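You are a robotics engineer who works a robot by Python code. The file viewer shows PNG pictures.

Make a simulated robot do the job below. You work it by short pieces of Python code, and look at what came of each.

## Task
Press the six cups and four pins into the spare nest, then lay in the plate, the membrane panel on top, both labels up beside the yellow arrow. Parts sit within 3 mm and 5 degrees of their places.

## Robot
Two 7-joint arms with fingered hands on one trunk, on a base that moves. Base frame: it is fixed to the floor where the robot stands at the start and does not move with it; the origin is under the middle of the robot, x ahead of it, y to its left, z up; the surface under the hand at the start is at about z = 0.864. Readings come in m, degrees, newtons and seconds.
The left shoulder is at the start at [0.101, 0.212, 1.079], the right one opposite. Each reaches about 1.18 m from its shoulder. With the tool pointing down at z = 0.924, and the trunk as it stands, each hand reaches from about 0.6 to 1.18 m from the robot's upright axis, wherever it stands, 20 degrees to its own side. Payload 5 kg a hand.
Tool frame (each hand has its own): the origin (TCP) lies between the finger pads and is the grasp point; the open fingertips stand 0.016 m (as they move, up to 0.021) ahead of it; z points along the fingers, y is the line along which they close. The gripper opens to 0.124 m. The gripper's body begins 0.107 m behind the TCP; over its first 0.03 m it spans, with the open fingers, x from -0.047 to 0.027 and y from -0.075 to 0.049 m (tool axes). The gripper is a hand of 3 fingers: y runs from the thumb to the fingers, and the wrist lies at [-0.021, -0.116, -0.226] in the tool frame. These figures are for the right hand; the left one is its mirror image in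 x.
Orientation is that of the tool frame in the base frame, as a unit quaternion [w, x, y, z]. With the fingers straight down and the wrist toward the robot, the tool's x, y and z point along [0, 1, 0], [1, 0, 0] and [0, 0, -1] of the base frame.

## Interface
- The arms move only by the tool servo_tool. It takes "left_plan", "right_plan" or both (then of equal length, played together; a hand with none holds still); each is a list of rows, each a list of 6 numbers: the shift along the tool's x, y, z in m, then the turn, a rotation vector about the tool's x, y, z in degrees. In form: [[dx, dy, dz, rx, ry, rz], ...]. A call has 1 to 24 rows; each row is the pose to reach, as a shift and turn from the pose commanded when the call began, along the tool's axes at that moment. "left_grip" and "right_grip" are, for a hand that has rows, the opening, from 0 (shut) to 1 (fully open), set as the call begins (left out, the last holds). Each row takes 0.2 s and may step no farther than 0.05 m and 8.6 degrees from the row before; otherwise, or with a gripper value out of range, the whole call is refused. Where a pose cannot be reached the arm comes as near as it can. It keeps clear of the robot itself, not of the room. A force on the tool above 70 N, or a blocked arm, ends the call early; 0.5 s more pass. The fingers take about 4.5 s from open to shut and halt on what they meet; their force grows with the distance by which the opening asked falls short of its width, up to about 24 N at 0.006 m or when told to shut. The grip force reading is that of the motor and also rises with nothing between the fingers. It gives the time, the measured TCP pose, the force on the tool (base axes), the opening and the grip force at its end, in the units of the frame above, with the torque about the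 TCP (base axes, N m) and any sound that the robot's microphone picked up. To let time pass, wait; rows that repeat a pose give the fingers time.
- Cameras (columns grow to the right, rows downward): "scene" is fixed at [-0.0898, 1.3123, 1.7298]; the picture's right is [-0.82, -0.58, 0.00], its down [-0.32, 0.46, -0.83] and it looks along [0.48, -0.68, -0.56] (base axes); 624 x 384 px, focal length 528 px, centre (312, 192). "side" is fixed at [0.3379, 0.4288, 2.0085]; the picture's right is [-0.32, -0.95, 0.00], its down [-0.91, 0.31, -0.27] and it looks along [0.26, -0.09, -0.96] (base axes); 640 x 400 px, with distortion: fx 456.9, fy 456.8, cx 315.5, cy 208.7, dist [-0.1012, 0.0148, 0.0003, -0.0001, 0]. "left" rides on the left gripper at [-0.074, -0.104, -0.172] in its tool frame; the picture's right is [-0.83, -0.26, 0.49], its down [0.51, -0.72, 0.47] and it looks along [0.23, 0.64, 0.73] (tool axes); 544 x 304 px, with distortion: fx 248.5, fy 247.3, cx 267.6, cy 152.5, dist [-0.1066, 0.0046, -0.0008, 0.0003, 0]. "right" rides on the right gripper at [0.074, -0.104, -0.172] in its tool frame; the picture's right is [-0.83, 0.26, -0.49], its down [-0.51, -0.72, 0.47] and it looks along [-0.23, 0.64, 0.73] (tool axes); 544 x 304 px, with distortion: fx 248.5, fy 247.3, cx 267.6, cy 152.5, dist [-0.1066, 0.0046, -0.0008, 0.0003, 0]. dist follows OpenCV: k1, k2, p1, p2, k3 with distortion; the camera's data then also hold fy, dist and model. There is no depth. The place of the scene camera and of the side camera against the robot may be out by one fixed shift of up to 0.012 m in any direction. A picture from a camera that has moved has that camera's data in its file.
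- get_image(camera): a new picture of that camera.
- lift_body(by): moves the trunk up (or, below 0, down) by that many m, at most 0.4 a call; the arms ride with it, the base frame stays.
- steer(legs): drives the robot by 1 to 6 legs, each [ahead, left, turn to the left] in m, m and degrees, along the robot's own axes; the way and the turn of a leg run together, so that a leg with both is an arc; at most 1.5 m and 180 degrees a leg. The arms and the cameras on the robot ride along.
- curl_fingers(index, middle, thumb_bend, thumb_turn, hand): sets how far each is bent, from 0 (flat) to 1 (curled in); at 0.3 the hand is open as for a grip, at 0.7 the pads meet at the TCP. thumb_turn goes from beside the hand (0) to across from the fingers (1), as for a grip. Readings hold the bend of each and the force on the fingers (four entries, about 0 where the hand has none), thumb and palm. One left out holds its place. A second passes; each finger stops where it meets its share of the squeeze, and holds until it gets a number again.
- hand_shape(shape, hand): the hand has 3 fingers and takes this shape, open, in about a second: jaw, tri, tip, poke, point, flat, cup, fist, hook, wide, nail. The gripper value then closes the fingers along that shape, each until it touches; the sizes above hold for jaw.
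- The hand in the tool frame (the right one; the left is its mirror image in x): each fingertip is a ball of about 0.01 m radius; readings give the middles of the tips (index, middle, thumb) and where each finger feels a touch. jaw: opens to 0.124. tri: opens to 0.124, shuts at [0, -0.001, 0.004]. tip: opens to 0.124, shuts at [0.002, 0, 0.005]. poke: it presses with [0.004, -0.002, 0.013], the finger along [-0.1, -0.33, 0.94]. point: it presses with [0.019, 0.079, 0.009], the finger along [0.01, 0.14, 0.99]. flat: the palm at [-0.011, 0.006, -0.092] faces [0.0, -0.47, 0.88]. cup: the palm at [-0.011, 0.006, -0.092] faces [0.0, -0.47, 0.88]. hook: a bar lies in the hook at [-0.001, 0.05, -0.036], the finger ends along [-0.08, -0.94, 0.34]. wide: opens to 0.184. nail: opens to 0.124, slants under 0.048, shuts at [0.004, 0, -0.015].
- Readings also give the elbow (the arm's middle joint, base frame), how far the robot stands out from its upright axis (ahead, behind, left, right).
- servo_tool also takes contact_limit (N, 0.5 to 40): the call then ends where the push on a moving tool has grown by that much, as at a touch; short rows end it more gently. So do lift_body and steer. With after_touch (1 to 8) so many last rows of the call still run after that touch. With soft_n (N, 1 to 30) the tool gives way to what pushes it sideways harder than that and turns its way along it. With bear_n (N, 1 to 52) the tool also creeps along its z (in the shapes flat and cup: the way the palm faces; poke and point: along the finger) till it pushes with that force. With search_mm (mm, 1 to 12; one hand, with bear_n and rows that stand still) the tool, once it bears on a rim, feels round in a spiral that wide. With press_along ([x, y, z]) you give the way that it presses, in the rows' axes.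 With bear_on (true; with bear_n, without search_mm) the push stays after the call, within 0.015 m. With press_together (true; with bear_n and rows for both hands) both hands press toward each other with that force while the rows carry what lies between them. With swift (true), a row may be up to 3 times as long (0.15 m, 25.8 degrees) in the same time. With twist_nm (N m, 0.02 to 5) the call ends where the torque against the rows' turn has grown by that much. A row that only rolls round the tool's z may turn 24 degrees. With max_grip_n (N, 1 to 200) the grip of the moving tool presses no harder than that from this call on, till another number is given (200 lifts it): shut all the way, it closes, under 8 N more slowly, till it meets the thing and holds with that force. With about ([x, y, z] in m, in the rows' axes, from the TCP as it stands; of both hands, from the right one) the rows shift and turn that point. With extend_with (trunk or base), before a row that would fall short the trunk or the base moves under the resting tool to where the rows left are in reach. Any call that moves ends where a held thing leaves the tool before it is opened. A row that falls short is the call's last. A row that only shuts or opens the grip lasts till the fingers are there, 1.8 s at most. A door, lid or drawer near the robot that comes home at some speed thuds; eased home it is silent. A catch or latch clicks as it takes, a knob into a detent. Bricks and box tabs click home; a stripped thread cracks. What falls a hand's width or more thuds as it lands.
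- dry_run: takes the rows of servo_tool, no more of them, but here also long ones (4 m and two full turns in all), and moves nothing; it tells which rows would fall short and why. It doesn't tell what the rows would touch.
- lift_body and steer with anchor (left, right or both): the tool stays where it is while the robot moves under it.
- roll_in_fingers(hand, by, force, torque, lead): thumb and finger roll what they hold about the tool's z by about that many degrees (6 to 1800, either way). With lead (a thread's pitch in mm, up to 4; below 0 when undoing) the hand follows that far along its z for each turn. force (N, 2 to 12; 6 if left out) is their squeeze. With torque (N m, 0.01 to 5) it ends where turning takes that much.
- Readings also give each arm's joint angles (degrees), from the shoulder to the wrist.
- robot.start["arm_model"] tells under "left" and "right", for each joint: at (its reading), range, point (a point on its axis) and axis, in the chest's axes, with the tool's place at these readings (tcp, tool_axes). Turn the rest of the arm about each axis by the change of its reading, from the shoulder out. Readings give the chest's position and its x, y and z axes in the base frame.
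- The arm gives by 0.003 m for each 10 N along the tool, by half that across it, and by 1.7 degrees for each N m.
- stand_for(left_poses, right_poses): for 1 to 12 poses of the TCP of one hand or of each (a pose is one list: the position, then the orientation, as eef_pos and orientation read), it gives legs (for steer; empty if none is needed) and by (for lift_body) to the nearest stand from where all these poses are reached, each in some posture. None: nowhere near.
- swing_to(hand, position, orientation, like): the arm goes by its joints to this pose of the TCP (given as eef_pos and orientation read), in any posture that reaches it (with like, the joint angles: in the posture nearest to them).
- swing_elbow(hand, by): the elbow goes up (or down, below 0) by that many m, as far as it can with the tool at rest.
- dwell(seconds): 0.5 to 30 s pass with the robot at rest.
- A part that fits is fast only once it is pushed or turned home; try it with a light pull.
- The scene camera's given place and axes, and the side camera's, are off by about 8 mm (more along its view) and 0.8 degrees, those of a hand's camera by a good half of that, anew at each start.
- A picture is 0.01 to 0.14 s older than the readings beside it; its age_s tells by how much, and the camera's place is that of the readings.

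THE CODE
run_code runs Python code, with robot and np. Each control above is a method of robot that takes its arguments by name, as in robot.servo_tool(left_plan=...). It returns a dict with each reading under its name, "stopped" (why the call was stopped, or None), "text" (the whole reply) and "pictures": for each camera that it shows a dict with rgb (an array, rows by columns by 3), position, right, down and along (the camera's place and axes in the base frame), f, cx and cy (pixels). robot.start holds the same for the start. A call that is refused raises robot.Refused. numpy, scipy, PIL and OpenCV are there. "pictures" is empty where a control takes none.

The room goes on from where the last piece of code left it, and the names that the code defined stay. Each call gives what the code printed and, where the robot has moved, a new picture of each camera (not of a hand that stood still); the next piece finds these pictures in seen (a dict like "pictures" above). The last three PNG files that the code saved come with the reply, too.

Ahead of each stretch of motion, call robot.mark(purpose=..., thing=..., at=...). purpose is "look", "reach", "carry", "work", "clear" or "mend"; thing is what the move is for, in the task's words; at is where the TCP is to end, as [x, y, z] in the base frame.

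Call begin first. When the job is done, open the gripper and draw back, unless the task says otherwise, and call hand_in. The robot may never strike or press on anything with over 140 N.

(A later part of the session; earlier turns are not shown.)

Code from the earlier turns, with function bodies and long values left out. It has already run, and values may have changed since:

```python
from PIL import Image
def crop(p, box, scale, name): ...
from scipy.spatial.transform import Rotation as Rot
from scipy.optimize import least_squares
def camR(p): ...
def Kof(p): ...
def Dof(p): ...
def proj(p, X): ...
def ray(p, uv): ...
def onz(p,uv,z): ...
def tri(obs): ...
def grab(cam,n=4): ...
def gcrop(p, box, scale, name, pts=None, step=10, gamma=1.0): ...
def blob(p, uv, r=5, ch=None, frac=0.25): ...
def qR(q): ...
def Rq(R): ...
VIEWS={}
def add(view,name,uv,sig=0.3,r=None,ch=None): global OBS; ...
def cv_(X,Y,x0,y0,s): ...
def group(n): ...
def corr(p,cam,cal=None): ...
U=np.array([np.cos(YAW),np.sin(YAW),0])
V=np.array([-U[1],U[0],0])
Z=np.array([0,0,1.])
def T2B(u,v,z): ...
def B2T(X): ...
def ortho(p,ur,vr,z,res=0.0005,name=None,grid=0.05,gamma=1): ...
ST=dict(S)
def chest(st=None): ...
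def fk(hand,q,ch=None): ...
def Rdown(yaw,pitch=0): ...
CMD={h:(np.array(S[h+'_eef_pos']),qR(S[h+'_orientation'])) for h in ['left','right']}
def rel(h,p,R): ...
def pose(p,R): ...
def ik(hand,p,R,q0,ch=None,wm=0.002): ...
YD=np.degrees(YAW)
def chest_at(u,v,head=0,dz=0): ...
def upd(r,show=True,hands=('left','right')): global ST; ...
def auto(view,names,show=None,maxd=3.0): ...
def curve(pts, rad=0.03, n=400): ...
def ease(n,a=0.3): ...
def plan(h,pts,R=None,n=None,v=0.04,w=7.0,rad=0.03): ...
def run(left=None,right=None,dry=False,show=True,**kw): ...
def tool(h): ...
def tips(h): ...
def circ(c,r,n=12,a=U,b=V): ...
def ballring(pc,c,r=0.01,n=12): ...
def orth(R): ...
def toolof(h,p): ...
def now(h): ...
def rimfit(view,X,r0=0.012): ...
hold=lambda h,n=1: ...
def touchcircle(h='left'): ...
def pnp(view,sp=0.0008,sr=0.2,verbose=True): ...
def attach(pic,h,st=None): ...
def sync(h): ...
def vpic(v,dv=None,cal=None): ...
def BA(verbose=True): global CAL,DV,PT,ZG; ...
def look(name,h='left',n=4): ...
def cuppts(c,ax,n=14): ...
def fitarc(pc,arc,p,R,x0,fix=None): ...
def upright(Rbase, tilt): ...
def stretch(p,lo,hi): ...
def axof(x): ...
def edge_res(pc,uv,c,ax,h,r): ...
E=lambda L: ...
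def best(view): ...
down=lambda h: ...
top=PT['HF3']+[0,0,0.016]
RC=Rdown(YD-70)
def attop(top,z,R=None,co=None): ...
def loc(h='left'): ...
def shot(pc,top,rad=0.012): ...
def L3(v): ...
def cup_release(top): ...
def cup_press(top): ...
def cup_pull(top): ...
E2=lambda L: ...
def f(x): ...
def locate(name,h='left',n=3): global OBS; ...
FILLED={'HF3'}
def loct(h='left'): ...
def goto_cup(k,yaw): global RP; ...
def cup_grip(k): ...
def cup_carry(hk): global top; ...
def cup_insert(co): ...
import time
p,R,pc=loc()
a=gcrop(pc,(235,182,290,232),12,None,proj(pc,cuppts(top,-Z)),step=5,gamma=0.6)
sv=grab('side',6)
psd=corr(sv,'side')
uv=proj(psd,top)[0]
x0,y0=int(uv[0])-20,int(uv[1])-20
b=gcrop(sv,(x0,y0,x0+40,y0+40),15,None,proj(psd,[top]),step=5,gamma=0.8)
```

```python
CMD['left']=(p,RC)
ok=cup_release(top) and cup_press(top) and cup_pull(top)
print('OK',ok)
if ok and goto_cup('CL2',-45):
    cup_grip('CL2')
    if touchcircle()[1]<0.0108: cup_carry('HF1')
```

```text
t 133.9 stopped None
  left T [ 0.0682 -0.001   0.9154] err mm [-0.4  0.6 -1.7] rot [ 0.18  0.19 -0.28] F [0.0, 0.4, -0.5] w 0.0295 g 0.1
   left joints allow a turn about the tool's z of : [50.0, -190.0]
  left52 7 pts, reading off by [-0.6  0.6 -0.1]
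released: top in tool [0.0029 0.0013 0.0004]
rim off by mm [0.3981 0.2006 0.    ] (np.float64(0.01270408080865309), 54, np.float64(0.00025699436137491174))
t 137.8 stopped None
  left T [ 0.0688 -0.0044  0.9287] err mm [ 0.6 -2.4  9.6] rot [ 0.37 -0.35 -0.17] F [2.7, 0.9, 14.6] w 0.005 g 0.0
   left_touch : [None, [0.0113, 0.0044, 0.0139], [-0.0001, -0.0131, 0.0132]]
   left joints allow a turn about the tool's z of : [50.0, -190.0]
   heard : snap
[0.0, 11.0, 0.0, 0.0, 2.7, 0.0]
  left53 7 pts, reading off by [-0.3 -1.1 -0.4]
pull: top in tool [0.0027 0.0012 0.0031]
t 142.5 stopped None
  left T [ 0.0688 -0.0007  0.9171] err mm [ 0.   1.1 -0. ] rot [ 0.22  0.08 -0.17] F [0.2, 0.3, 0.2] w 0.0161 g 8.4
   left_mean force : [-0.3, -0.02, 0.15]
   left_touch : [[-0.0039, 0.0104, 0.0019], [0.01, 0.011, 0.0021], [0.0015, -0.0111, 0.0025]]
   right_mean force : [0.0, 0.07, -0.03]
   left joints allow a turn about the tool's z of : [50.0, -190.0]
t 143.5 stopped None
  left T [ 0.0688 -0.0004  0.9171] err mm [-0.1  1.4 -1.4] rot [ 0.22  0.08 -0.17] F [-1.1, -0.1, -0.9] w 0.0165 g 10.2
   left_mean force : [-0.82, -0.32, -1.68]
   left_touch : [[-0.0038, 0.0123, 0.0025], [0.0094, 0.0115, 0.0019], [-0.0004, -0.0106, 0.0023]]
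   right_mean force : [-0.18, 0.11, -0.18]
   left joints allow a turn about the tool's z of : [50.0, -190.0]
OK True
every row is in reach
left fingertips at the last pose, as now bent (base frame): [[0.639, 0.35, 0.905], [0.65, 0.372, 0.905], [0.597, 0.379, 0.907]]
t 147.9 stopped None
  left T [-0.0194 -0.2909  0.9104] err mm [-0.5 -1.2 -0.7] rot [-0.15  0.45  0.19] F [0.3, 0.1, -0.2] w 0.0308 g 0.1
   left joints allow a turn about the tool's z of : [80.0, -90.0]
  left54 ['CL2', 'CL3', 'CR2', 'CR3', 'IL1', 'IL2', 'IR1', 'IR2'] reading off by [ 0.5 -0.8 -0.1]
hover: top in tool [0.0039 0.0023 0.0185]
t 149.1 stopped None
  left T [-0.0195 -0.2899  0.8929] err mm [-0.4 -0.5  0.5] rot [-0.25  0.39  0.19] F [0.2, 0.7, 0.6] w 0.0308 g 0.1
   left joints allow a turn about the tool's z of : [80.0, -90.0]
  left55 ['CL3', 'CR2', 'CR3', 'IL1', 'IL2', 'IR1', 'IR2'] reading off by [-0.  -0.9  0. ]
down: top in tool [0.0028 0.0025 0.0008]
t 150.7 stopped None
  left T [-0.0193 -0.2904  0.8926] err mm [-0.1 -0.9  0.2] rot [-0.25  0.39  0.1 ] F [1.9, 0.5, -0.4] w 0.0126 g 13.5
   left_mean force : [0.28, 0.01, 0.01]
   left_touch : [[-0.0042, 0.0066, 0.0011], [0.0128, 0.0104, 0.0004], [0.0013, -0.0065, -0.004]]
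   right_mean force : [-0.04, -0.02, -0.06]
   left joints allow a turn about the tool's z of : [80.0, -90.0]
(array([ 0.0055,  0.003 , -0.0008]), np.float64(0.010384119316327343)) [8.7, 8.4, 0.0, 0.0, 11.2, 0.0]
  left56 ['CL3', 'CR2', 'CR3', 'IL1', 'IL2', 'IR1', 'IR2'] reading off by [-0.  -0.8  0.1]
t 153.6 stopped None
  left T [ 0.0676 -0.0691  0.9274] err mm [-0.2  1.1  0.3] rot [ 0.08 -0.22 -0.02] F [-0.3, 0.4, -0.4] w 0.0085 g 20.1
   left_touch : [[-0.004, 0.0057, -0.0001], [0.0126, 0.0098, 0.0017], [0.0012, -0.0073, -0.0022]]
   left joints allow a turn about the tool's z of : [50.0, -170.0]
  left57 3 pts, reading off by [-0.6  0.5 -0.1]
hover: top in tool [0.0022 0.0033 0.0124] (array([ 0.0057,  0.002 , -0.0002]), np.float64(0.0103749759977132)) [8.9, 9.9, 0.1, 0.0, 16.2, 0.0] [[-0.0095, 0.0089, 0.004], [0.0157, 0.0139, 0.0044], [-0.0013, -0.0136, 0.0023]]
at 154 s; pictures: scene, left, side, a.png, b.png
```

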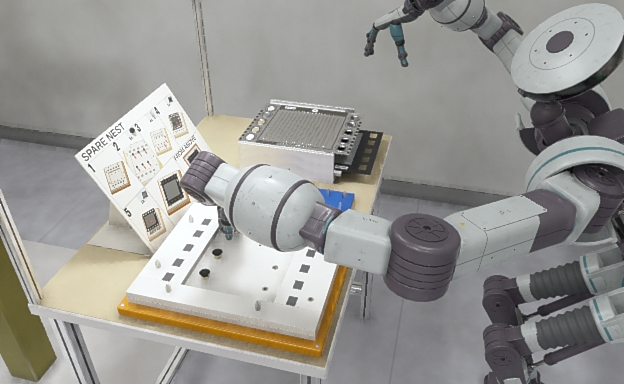

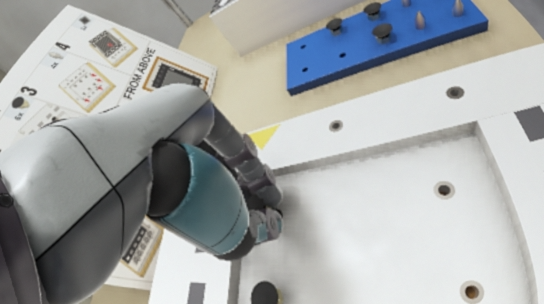

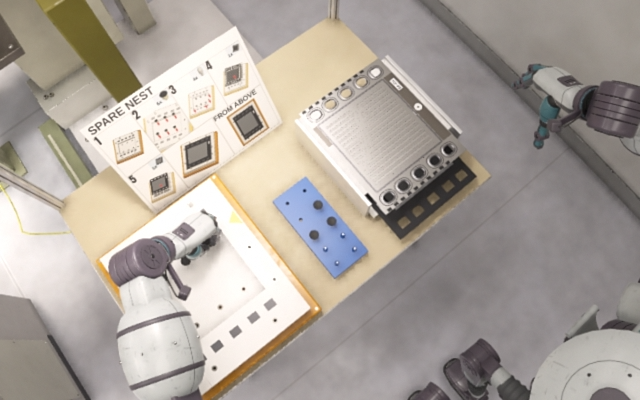

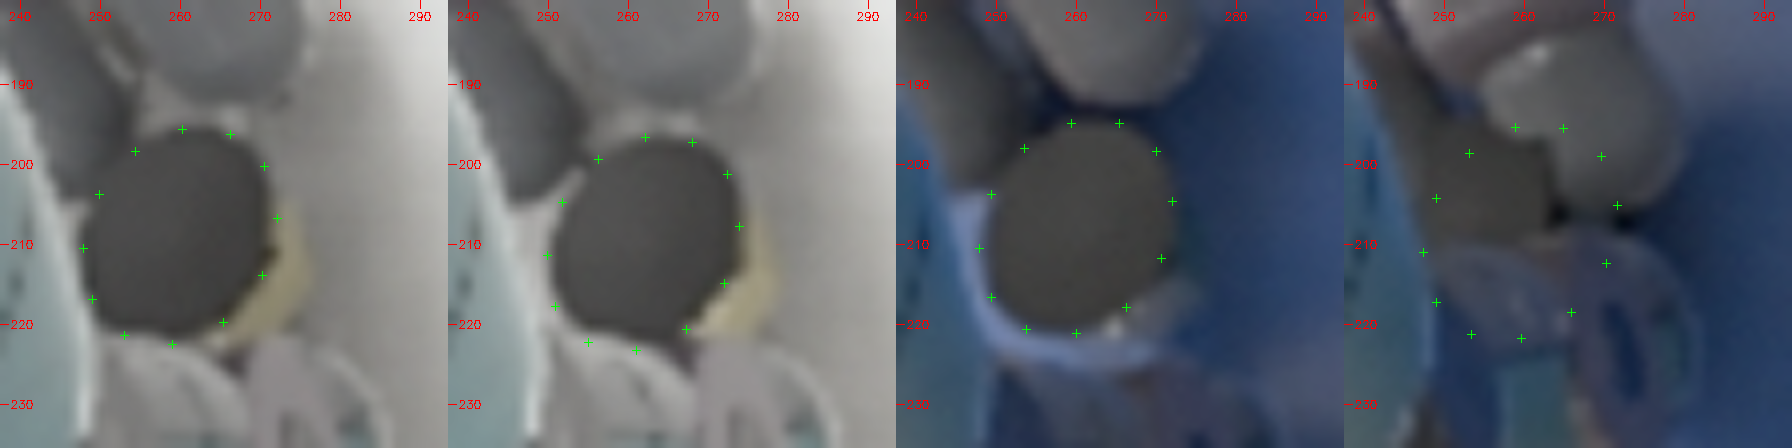

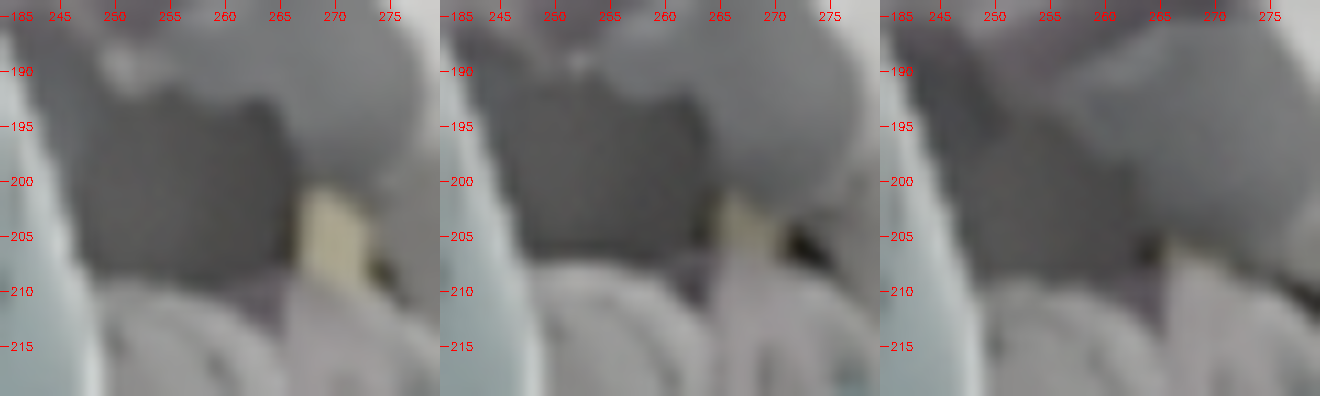

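```python
def cup_insert(co):
    co=np.r_[co,0]
    r=run([(attop(top,z,co=co),RC) for z in (0.009,0.0055,0.0035,0.002,0.0006)],contact_limit=3)
    p,R,pc=loc(); t=R.T@(top-p); print('in: top in tool',t); shot(pc,top)
    if r['stopped']: CMD['left']=(p,RC)
    if not(t[2]<0.003 and np.linalg.norm(t[:2]-co[:2])<0.0014): return False
    r=run(hold('left',3),left_grip=0.175); time.sleep(0.5)
    p,R,pc=loc(); print('loose: top in tool',R.T@(top-p),ST['left_finger forces']); CMD['left']=(p,RC); shot(pc,top)
    gcrop(pc,(235,182,290,232),14,'b.png',proj(pc,cuppts(top,-Z)),step=5,gamma=0.6)
    return True
# rings are 7.2 mm in radius: let the finder use them all
import inspect
def auto(view,names,show=None,maxd=3.0):
    cam,p=VIEWS[view]; pc=corr(p,cam); got=[]; g=p['rgb'].mean(2); H,W=g.shape
    for n in names:
        X=PT[n]; uv=proj(pc,X)[0]; d=(X-pc['position'])@pc['along']
        if d<0.05: continue
        rad={'S':0.018,'H':0.0082,'P':0.0082}[n[0]]
        ring=proj(pc,[X+rad*(np.cos(a)*U+np.sin(a)*V) for a in np.arange(0,6.28,.5)])
        r=int(np.ceil(np.linalg.norm(ring-uv,axis=1).max()+1.5))
        if ring.min()<1 or ring[:,0].max()>W-2 or ring[:,1].max()>H-(2 if n[0]=='S' else -2): continue
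        if np.linalg.norm(ray(pc,uv)[0]-(X-pc['position'])/np.linalg.norm(X-pc['position']))>0.01: continue
        rv=np.array([g[int(np.clip(round(uv[1]+r*np.sin(a)),0,H-1)),int(np.clip(round(uv[0]+r*np.cos(a)),0,W-1))] for a in np.arange(0,6.28,.3)])
        if np.percentile(rv,8)<0.72*np.percentile(rv,85) or np.median(rv)<120: continue
        try: m,area=blob(p,uv,r)
        except Exception: continue
        if np.linalg.norm(m-uv)<maxd:
            add(view,n,m,0.2 if n[0]=='S' else max(0.3,0.0003*pc['f']/d)); got.append(m)
    return len(got)
p,R,pc=loc(); CMD['left']=(p,RC)
print(cup_insert([0.0037,0.0022]))
```

```text
left58 4 pts, reading off by [-0.6  0.5 -0. ]
t 155.2 stopped stopped in row 5 (left hand): the force on the tool changed by as much as was asked; the commanded pose now lies on the row's line, as far along as the tool got
  left T [ 0.0666 -0.0728  0.9204] err mm [ 0.1 -1.7  4.7] rot [ 0.04 -0.11 -0.02] F [0.4, -0.3, 0.3] w 0.0084 g 20.0
   left_touch : [[-0.0033, 0.0059, -0.0001], [0.0131, 0.0096, 0.0007], [0.0025, -0.0068, -0.0024]]
   left joints allow a turn about the tool's z of : [50.0, -170.0]
   stopped in row 5 (left hand) : the force on the tool changed by as much as was asked; the commanded pose now lies on the row's line, as far along as the tool got
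  left59 3 pts, reading off by [-0.4 -1.4  1.1]
in: top in tool [0.0035 0.0017 0.0042]
False
at 155 s; pictures: scene, left, side, a.png
```

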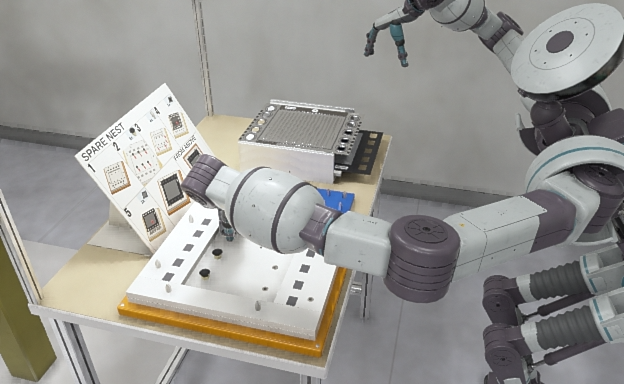

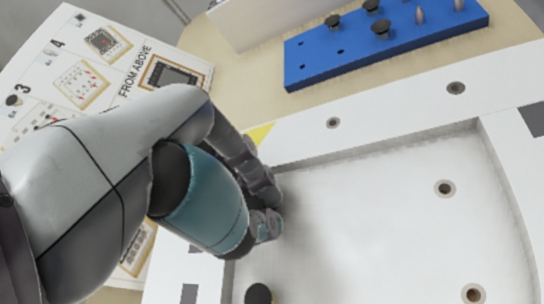

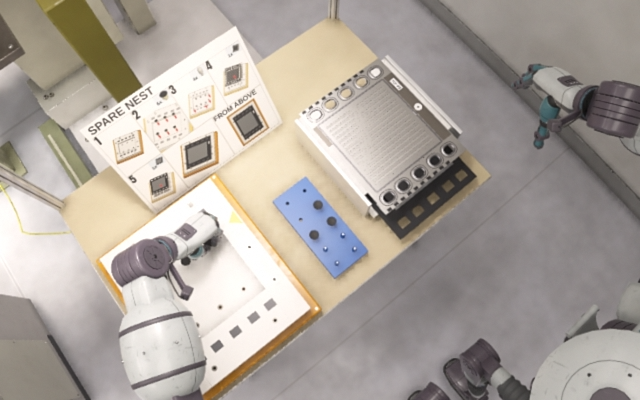

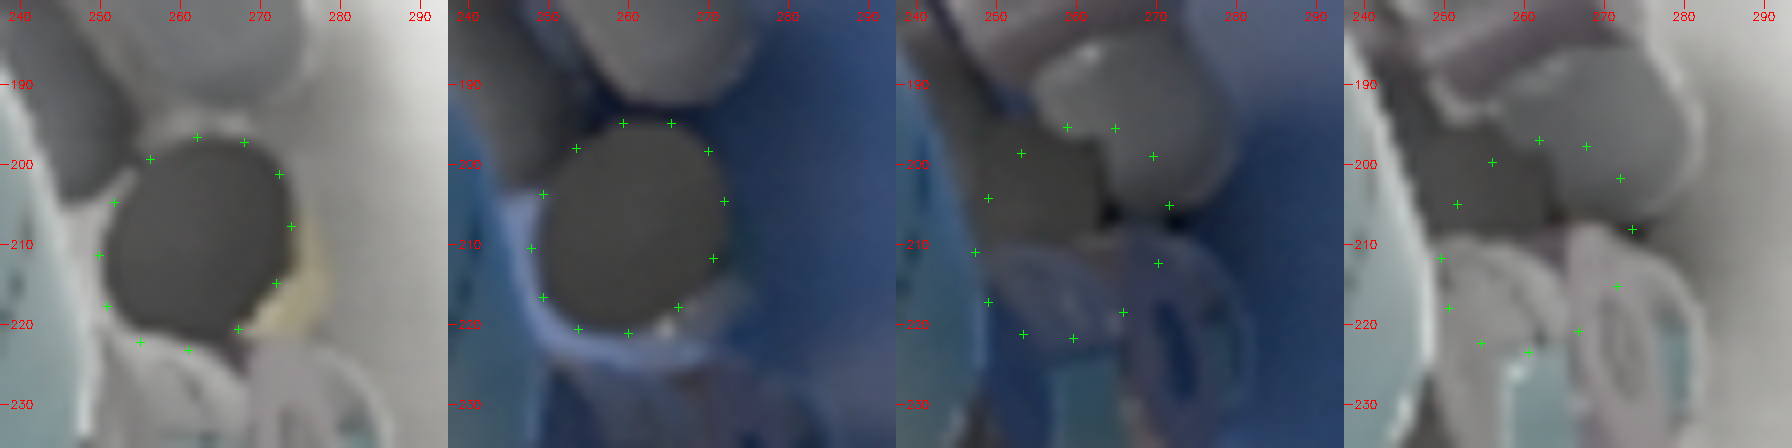

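```python
r=run(hold('left',3),left_grip=0.15); time.sleep(0.5)
p,R,pc=loc(); print('loose: top in tool',R.T@(top-p),ST['left_finger forces'],ST['left_fingertips']); CMD['left']=(p,RC)
def two():
    a=gcrop(pc,(235,182,290,232),12,None,proj(pc,cuppts(top,-Z)),step=5,gamma=0.6)
    sv=grab('side',6); psd=corr(sv,'side'); uv=proj(psd,top)[0]; x0,y0=int(uv[0])-20,int(uv[1])-20
    b=gcrop(sv,(x0,y0,x0+40,y0+40),15,None,proj(psd,[top]),step=5,gamma=0.8)
    Image.fromarray(np.hstack([a,b])).save('b.png')
two()
```

```text
t 156.7 stopped None
  left T [ 0.0675 -0.0709  0.9203] err mm [-0.2  0.7  1. ] rot [ 0.04 -0.11 -0.02] F [-0.1, -0.1, 0.4] w 0.0175 g 0.1
   left_mean force : [0.02, -0.21, 0.08]
   right_mean force : [0.2, 0.1, -0.23]
   left joints allow a turn about the tool's z of : [50.0, -170.0]
  left60 3 pts, reading off by [ 0.4 -0.1  1.2]
loose: top in tool [0.0034 0.0026 0.004 ] [0.1, 0.0, 0.0, 0.0, 0.0, 0.0] [[-0.0081, 0.0181, 0.0055], [0.0162, 0.0184, 0.0057], [0.0007, -0.02, 0.0037]]
at 157 s; pictures: scene, left, side, b.png
```

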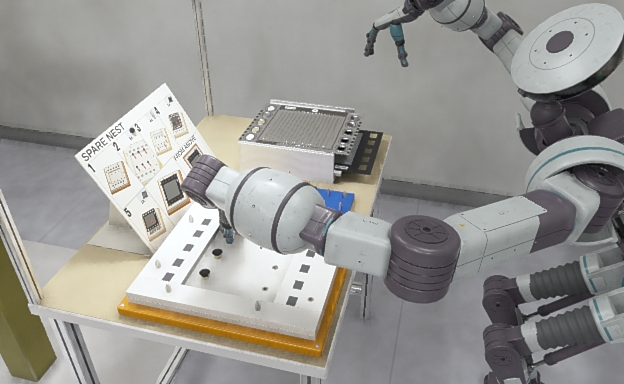

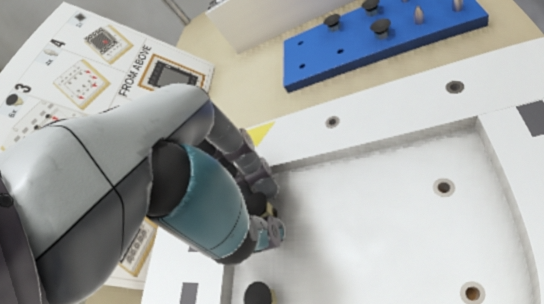

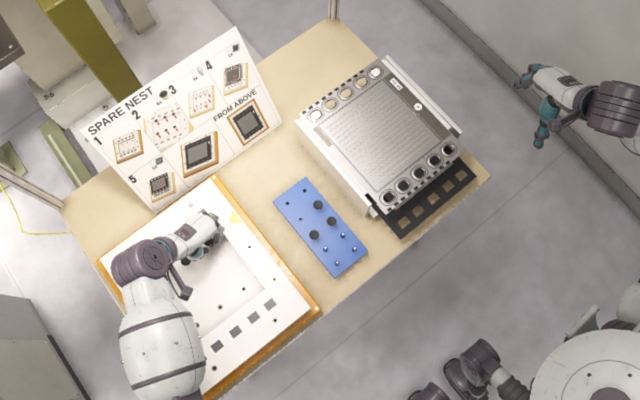

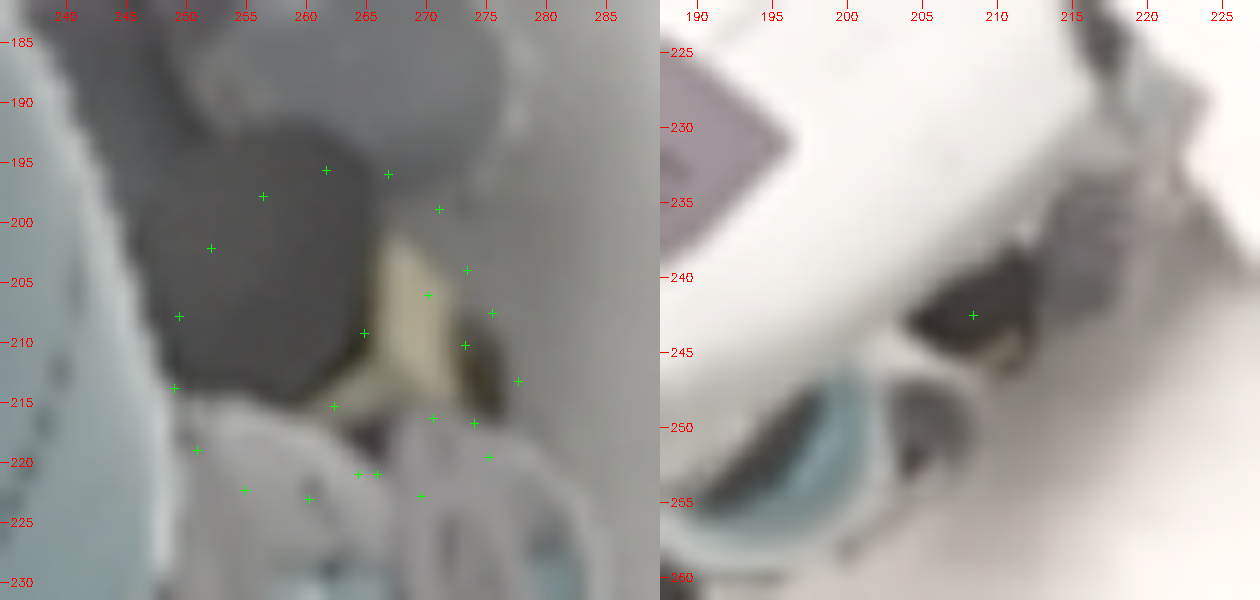

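```python
p,R,pc=locate('left60',n=8)
E3=lambda L:np.array([cv_(x,y,235,182,12) for x,y in L])
rim=E3([(140,235),(165,175),(205,140),(280,119),(340,138),(368,180),(370,250),(348,320),(300,385)])
hexb=E3([(435,260),(452,330),(462,395)])
def fitcup(rim,hexb,hk,L=0.025):
    def f(x):
        ax=R@axof(x); c=p+R@x[:3]; tip=c+ax*L
        return np.r_[edge_res(pc,rim,c,ax,0,0.0122)/0.0004,edge_res(pc,hexb,c,ax,0.016,0.0076)/0.0006,(tip[2]+0.0003-PT[hk][2])/0.0007]
    s_=least_squares(f,[0.003,0.003,-0.004,0.1,0],x_scale=[.001]*3+[.05]*2); x=s_.x
    print(x[:3],np.degrees(x[3:]),np.round(s_.fun,1),'tip',x[:3]+L*axof(x),'hole',R.T@(PT[hk]-p)); return x
x=fitcup(rim,hexb,'HF1')
a=gcrop(pc,(235,182,290,232),12,None,proj(pc,cuppts(p+R@x[:3],R@axof(x))),step=5,gamma=0.6)
b=gcrop(stretch(pc,15,110),(235,182,290,232),12,None,step=5)
Image.fromarray(np.hstack([a,b])).save('b.png')
```

```text
left60 3 pts, reading off by [ 0.4 -0.1  1.2]
[ 0.0044  0.0048 -0.0045] [ 6.6286 -8.0855] [-1.4  1.7  0.9 -1.  -0.4  0.4  0.1 -0.1 -0.8  0.1 -1.5  3.2  0.3] tip [0.0009 0.002  0.0201] hole [0.0034 0.0026 0.02  ]
at 157 s; pictures: b.png
```

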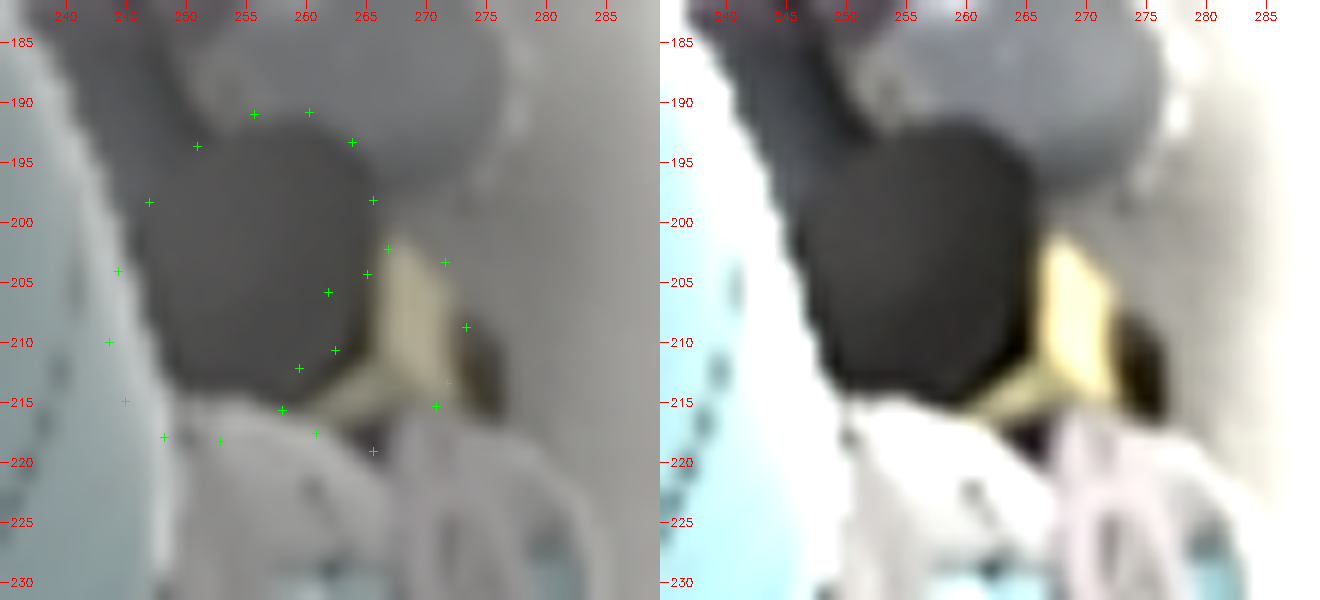

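```python
robot.mark(purpose='mend',thing='cup',at=L3(attop(top,0.0006)))
run(hold('left',1),left_grip=0,max_grip_n=10); print(touchcircle(),ST['left_fingertips'])
p,R,pc=loc(); CMD['left']=(p,RC); shot(pc,top)
co=np.array([0.0012,0.0006,0])
r=run([(p+[0,0,0.001],RC),(attop(top,0.005,co=co),RC)]+[(attop(top,z,co=co),RC) for z in (0.004,0.003,0.002,0.0006)],contact_limit=3)
p,R,pc=loc(); print('top in tool',R.T@(top-p),touchcircle()); shot(pc,top); two()
```

```text
t 158.0 stopped None
  left T [ 0.0675 -0.071   0.9203] err mm [ 0.4 -0.2  1.2] rot [ 0.04 -0.11 -0.02] F [-0.3, -0.4, 0.6] w 0.008 g 7.1
   left_mean force : [-0.12, -0.15, 0.36]
   left_touch : [[-0.0031, 0.0067, 0.0011], [0.0119, 0.0083, 0.0031], [0.0026, -0.0066, 0.0014]]
   right_mean force : [-0.06, 0.02, 0.04]
   left joints allow a turn about the tool's z of : [50.0, -170.0]
(array([0.005 , 0.0023, 0.0019]), np.float64(0.009188766333436819)) [[-0.009, 0.0112, 0.0059], [0.0153, 0.0147, 0.0056], [-0.0008, -0.0143, 0.0032]]
  left61 3 pts, reading off by [ 0.4 -0.1  1.2]
t 160.2 stopped stopped in row 6 (left hand): the force on the tool changed by as much as was asked; the commanded pose now lies on the row's line, as far along as the tool got
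  left T [ 0.0696 -0.0734  0.9199] err mm [ 0.2 -1.6  4.2] rot [ 0.04 -0.11 -0.02] F [-0.6, 0.2, 0.5] w 0.0087 g 10.3
   left_touch : [[-0.0031, 0.0056, 0.0016], [0.0116, 0.0078, 0.0043], [0.0022, -0.0061, 0.0023]]
   left joints allow a turn about the tool's z of : [50.0, -170.0]
   stopped in row 6 (left hand) : the force on the tool changed by as much as was asked; the commanded pose now lies on the row's line, as far along as the tool got
  left62 3 pts, reading off by [ 0.5 -0.6  1.8]
top in tool [0.0021 0.0001 0.003 ] (array([0.0049, 0.0022, 0.0027]), np.float64(0.00872198344444277))
at 160 s; pictures: scene, left, side, a.png, b.png
```

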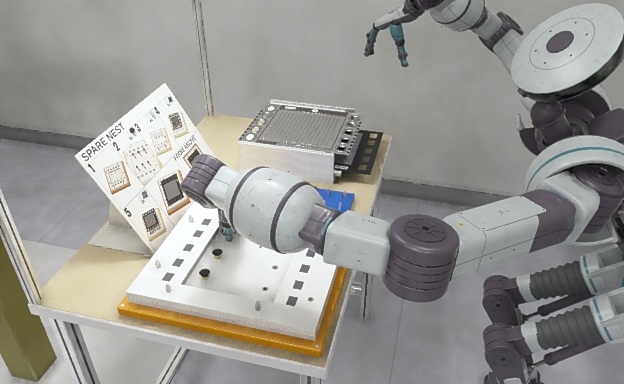

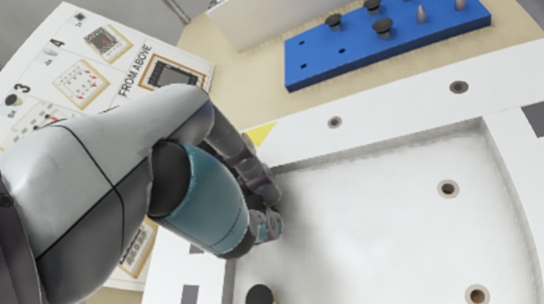

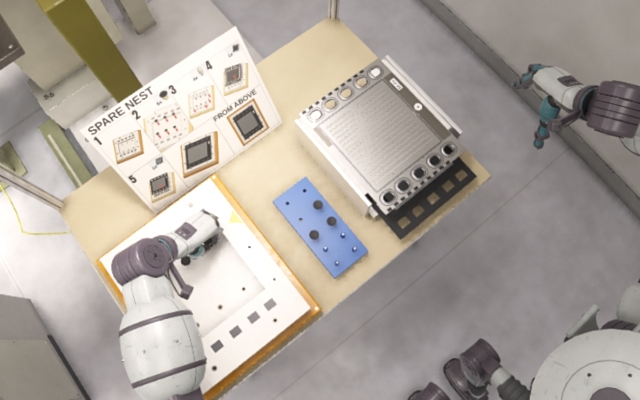

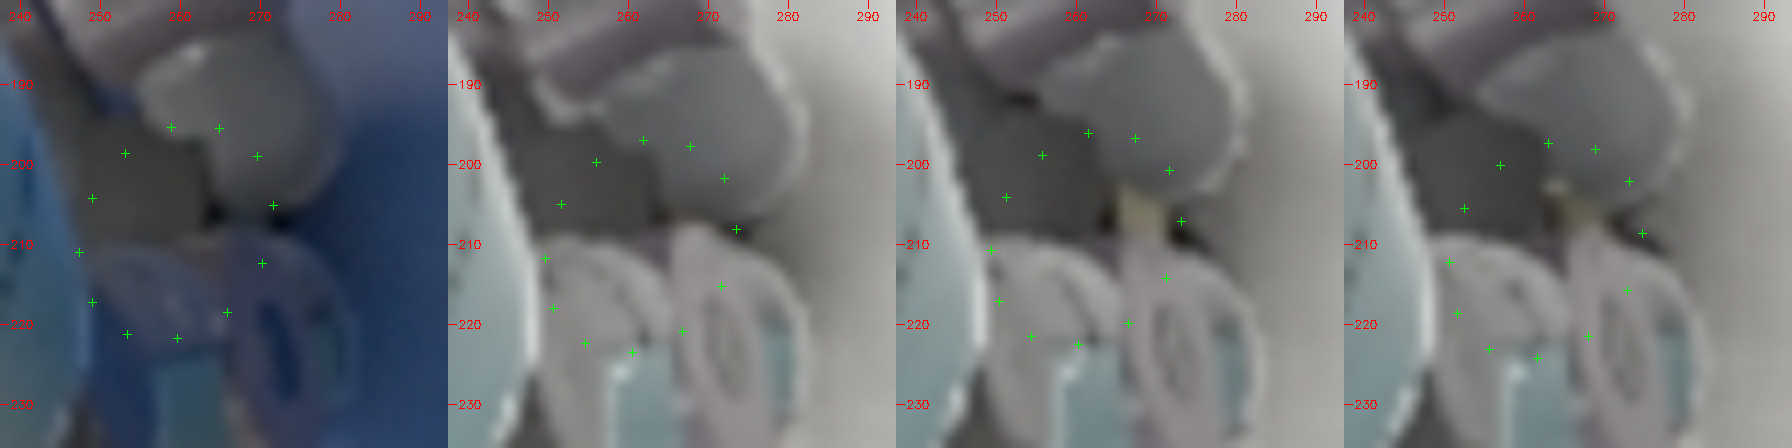

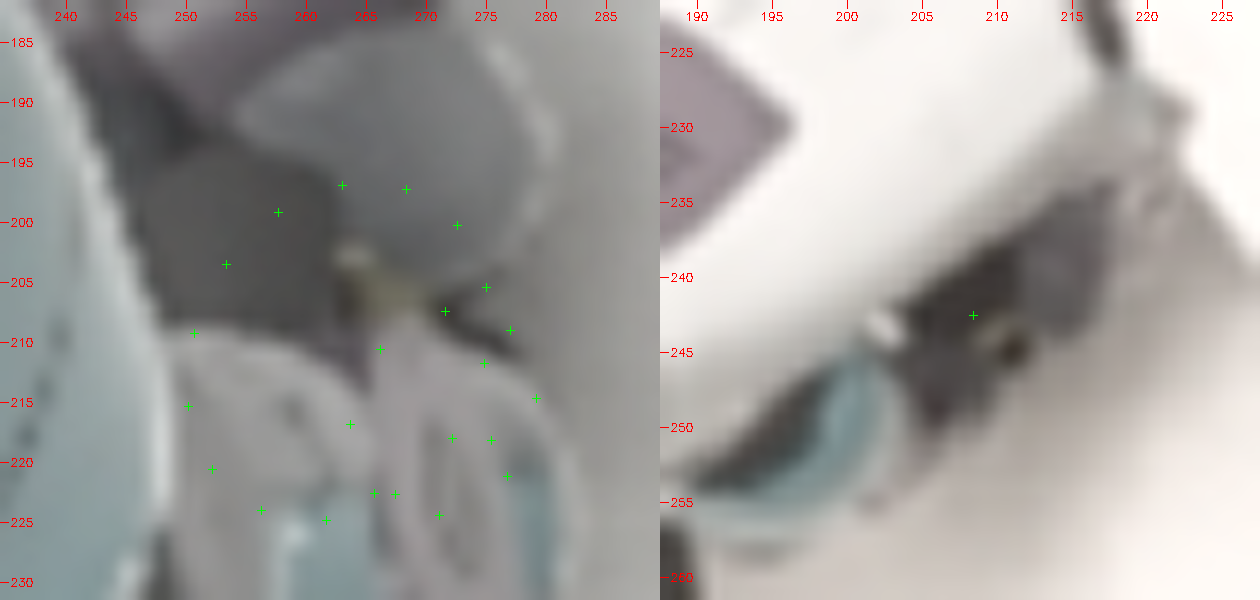

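```python
SEATED={'HF3','HF2'}
_auto=auto
def auto2(view,names,show=None,maxd=3.0):
    n=_auto(view,names,show,maxd); cam,g=VIEWS[view]; pc=corr(g,cam)
    for k in SEATED:
        PT['K'+k]=PT[k]+[0,0,0.016]; uv=proj(pc,PT['K'+k])[0]
        if 245<uv[0]<535 and 8<uv[1]<297:
            f=rimfit(view,PT['K'+k],0.0125)
            if f and f[2]>30 and abs(f[1]-0.0126)<0.0006: add(view,'K'+k,proj(pc,f[0])[0],0.35); n+=1
    return n
auto=auto2
p,R,pc=locate('left62'); print('top in tool',R.T@(top-p)); CMD['left']=(p,RC)
r=run(hold('left',3),left_grip=0.16); time.sleep(0.5)
p,R,pc=loc(); print('loose: top in tool',R.T@(top-p),ST['left_finger forces'],ST['left_fingertips']); CMD['left']=(p,RC); two()
```

```text
left62 3 pts, reading off by [ 0.5 -0.6  1.8]
top in tool [0.0021 0.0001 0.003 ]
t 162.0 stopped None
  left T [ 0.0697 -0.0734  0.9197] err mm [ 0.6 -0.6  1.6] rot [ 0.04 -0.11 -0.02] F [-1.0, 0.8, -0.4] w 0.019 g 0.1
   left_mean force : [-0.17, 0.21, 0.35]
   right_mean force : [-0.15, -0.04, -0.24]
   left joints allow a turn about the tool's z of : [50.0, -170.0]
  left63 3 pts, reading off by [ 0.6 -0.6  1.7]
loose: top in tool [0.002  0.     0.0029] [0.1, 0.0, 0.0, 0.0, 0.0, 0.1] [[-0.0085, 0.0186, 0.0054], [0.0163, 0.0197, 0.0055], [-0.0003, -0.0205, 0.0032]]
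at 162 s; pictures: scene, left, side, b.png
```

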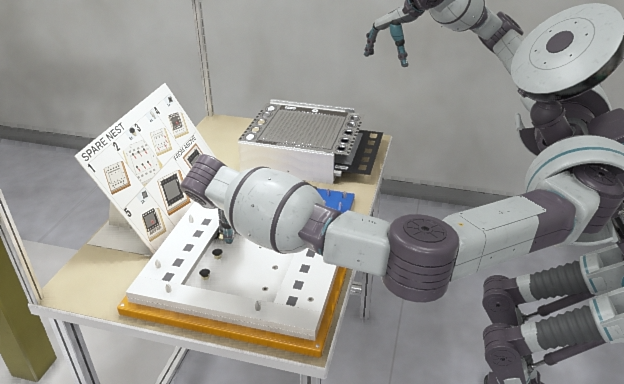

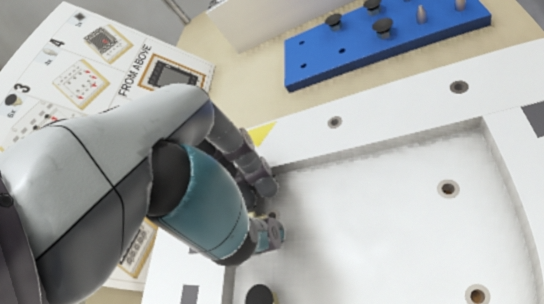

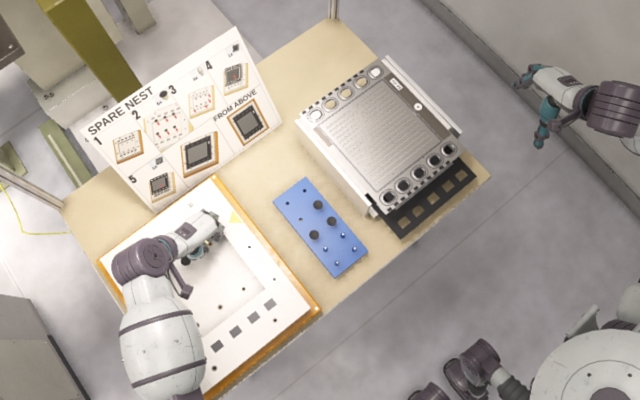

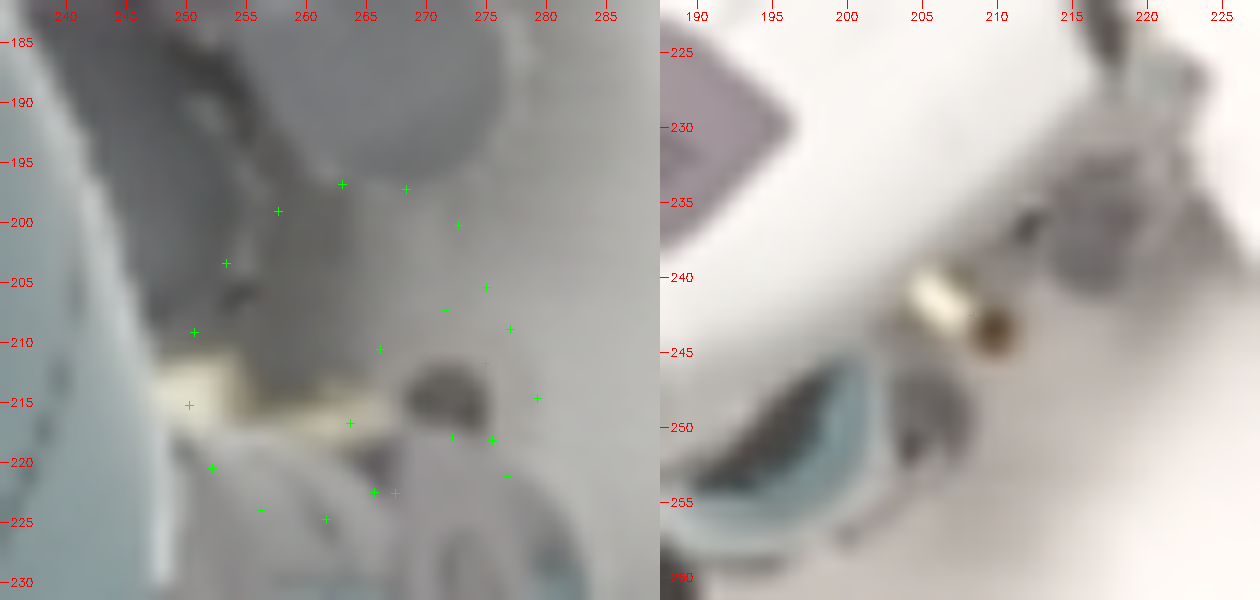

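```python
FILLED.discard('HF1')
tg=p+np.array([0,0,0.05])+0.05*U
robot.mark(purpose='mend',thing='cup',at=L3(tg))
run(plan('left',[p+[0,0,0.04],tg],RC,v=0.02))
p,R,pc=loc(); CMD['left']=(p,RC)
def three(X,n=8,r=22,pts=None):
    global pcs
    pcs={'left':pc}; ims=[]
    for c in ['side','scene']: pcs[c]=corr(grab(c,n),c)
    for c,q in pcs.items():
        rr=r*2 if c=='left' else r
        uv=proj(q,X)[0]; x0,y0=max(int(uv[0])-rr,0),min(max(int(uv[1])-rr,0),q['rgb'].shape[0]-2*rr); print(c,x0,y0,308//rr)
        ims.append(gcrop(q,(x0,y0,x0+2*rr,y0+2*rr),308//rr,None,None if pts is None else proj(q,pts),step=10 if c=='left' else 5,gamma=0.8))
    Image.fromarray(np.hstack(ims)).save('b.png')
three(PT['HF1']+0.015*U)
```

```text
t 163.6 stopped None
  left T [ 0.1194 -0.0721  0.9667] err mm [-0.2  0.6 -1.3] rot [-0.07 -0.15 -0.02] F [-0.4, -1.5, -0.1] w 0.0194 g 0.0
   left joints allow a turn about the tool's z of : [20.0, -150.0]
  left64 5 pts, reading off by [-0.7 -1.2  0. ]
left 282 179 7
side 184 217 14
scene 200 214 14
at 164 s; pictures: scene, left, side, b.png
```

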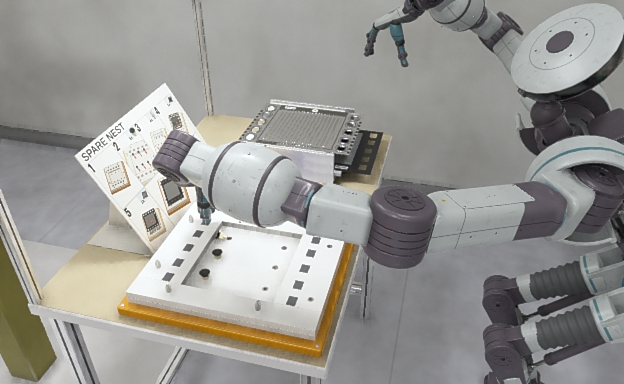

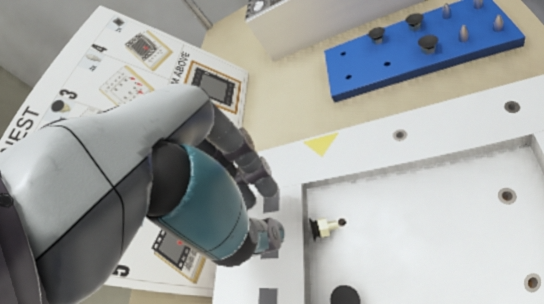

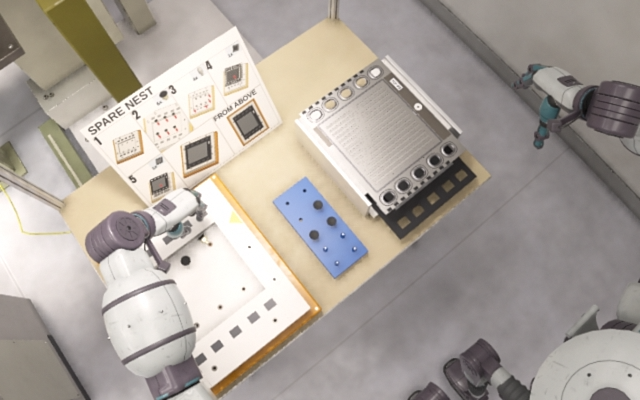

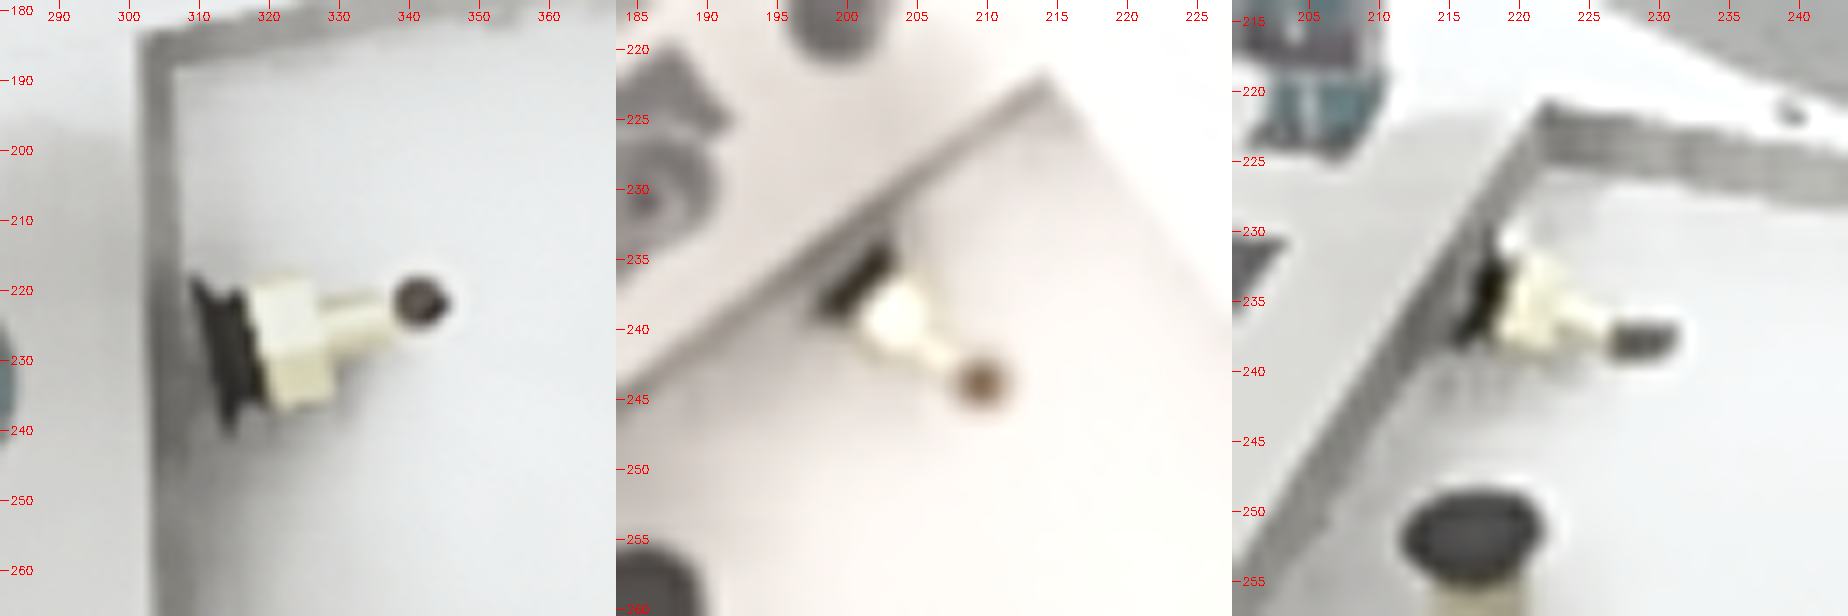

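```python
zf=PT['HF1'][2]
c0=onz(pc,[(311.6,229.3)],zf+0.0115)[0]; c1=onz(pc,[(337.5,224.3)],zf+0.0035)[0]
print(B2T(c0),B2T(c1),np.linalg.norm(c1-c0),B2T(PT['HF1']))
print(B2T(tri([(pc,np.array((311.6,229.3))),(pcs['side'],np.array((200.2,236.3))),(pcs['scene'],np.array((216.7,234.7)))])[0]))
print('rim ends',B2T(onz(pc,[(308.8,217.5),(314.2,241)],zf+0.0115)))
print('hole seen',B2T(onz(pc,[blob(pc,(341.7,221.7),6)[0]],zf)), 'cup2',B2T(rimfit('left64',PT['HF2']+[0,0,.016],0.0125)[0]) if rimfit('left64',PT['HF2']+[0,0,.016],0.0125) else None)
def cupwire(c,ax,n=10):
    ax=np.array(ax,float); ax/=np.linalg.norm(ax); a=np.cross(ax,[0.3,0.5,0.8]); a/=np.linalg.norm(a); b=np.cross(ax,a)
    return circ(c,0.0122,n,a,b)+circ(c+ax*0.016,0.009,n,a,b)+circ(c+ax*0.026,0.0036,6,a,b)
AX=(c1-c0)/np.linalg.norm(c1-c0); print(AX@U,AX@V,AX[2])
three(PT['HF1']+0.015*U,pts=cupwire(c0,AX),r=14)
az=np.degrees(np.arctan2(-AX@V,-AX@U)); print(az)
def Rlean(yaw,lean): return Rdown(YD+yaw)@Rot.from_euler('y',-lean,degrees=True).as_matrix()   # lean>0: wrist toward +x of the tool
for ub in (-0.807,-0.72):
  for lean in (25,32,-40):
    q,e,pts=ik('left',c0+AX*0.011+[0,0,0.01],Rlean(az-90,lean),np.array(ST['left_joint angles']),chest_at(ub,-0.403)); print(ub,lean,np.round(q),round(e,4),B2T(pts[5]))
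```

```text
[ 0.0982 -0.0648  0.9106] [ 0.0746 -0.069   0.9026] 0.025284241021652065 [ 0.0713 -0.072   0.8991]
[ 0.0986 -0.0649  0.9095]
rim ends [[ 0.1005 -0.0769  0.9106]
 [ 0.0962 -0.0534  0.9106]]
hole seen [[ 0.0713 -0.0719  0.8991]] cup2 [ 0.0701 -0.0029  0.9151]
-0.9343537914388661 -0.16392796309013596 -0.3164026158882617
left 298 195 11
side 192 225 22
scene 208 222 22
9.950998221663784
-0.807 25 [ -51.  147.   90.   34.  132. -102.  -64.] 0.0156 [0.1556 0.068  1.1149]
-0.807 32 [ -52.  147.   90.   33.  135. -105.  -61.] 0.0303 [0.1557 0.0731 1.1032]
-0.807 -40 [-31. 120.  62.  93. 117. -30. -75.] 0.0 [-0.0587  0.0252  1.1036]
-0.72 25 [-44. 135.  76.  57. 143. -93. -60.] 0.0 [0.1808 0.0673 1.1125]
-0.72 32 [ -47.  139.   78.   50.  145. -100.  -58.] 0.0 [0.2034 0.0712 1.097 ]
-0.72 -40 [-19. 112.  51. 108. 108. -28. -65.] 0.0 [-0.0587  0.0252  1.1036]
at 164 s; pictures: b.png
```

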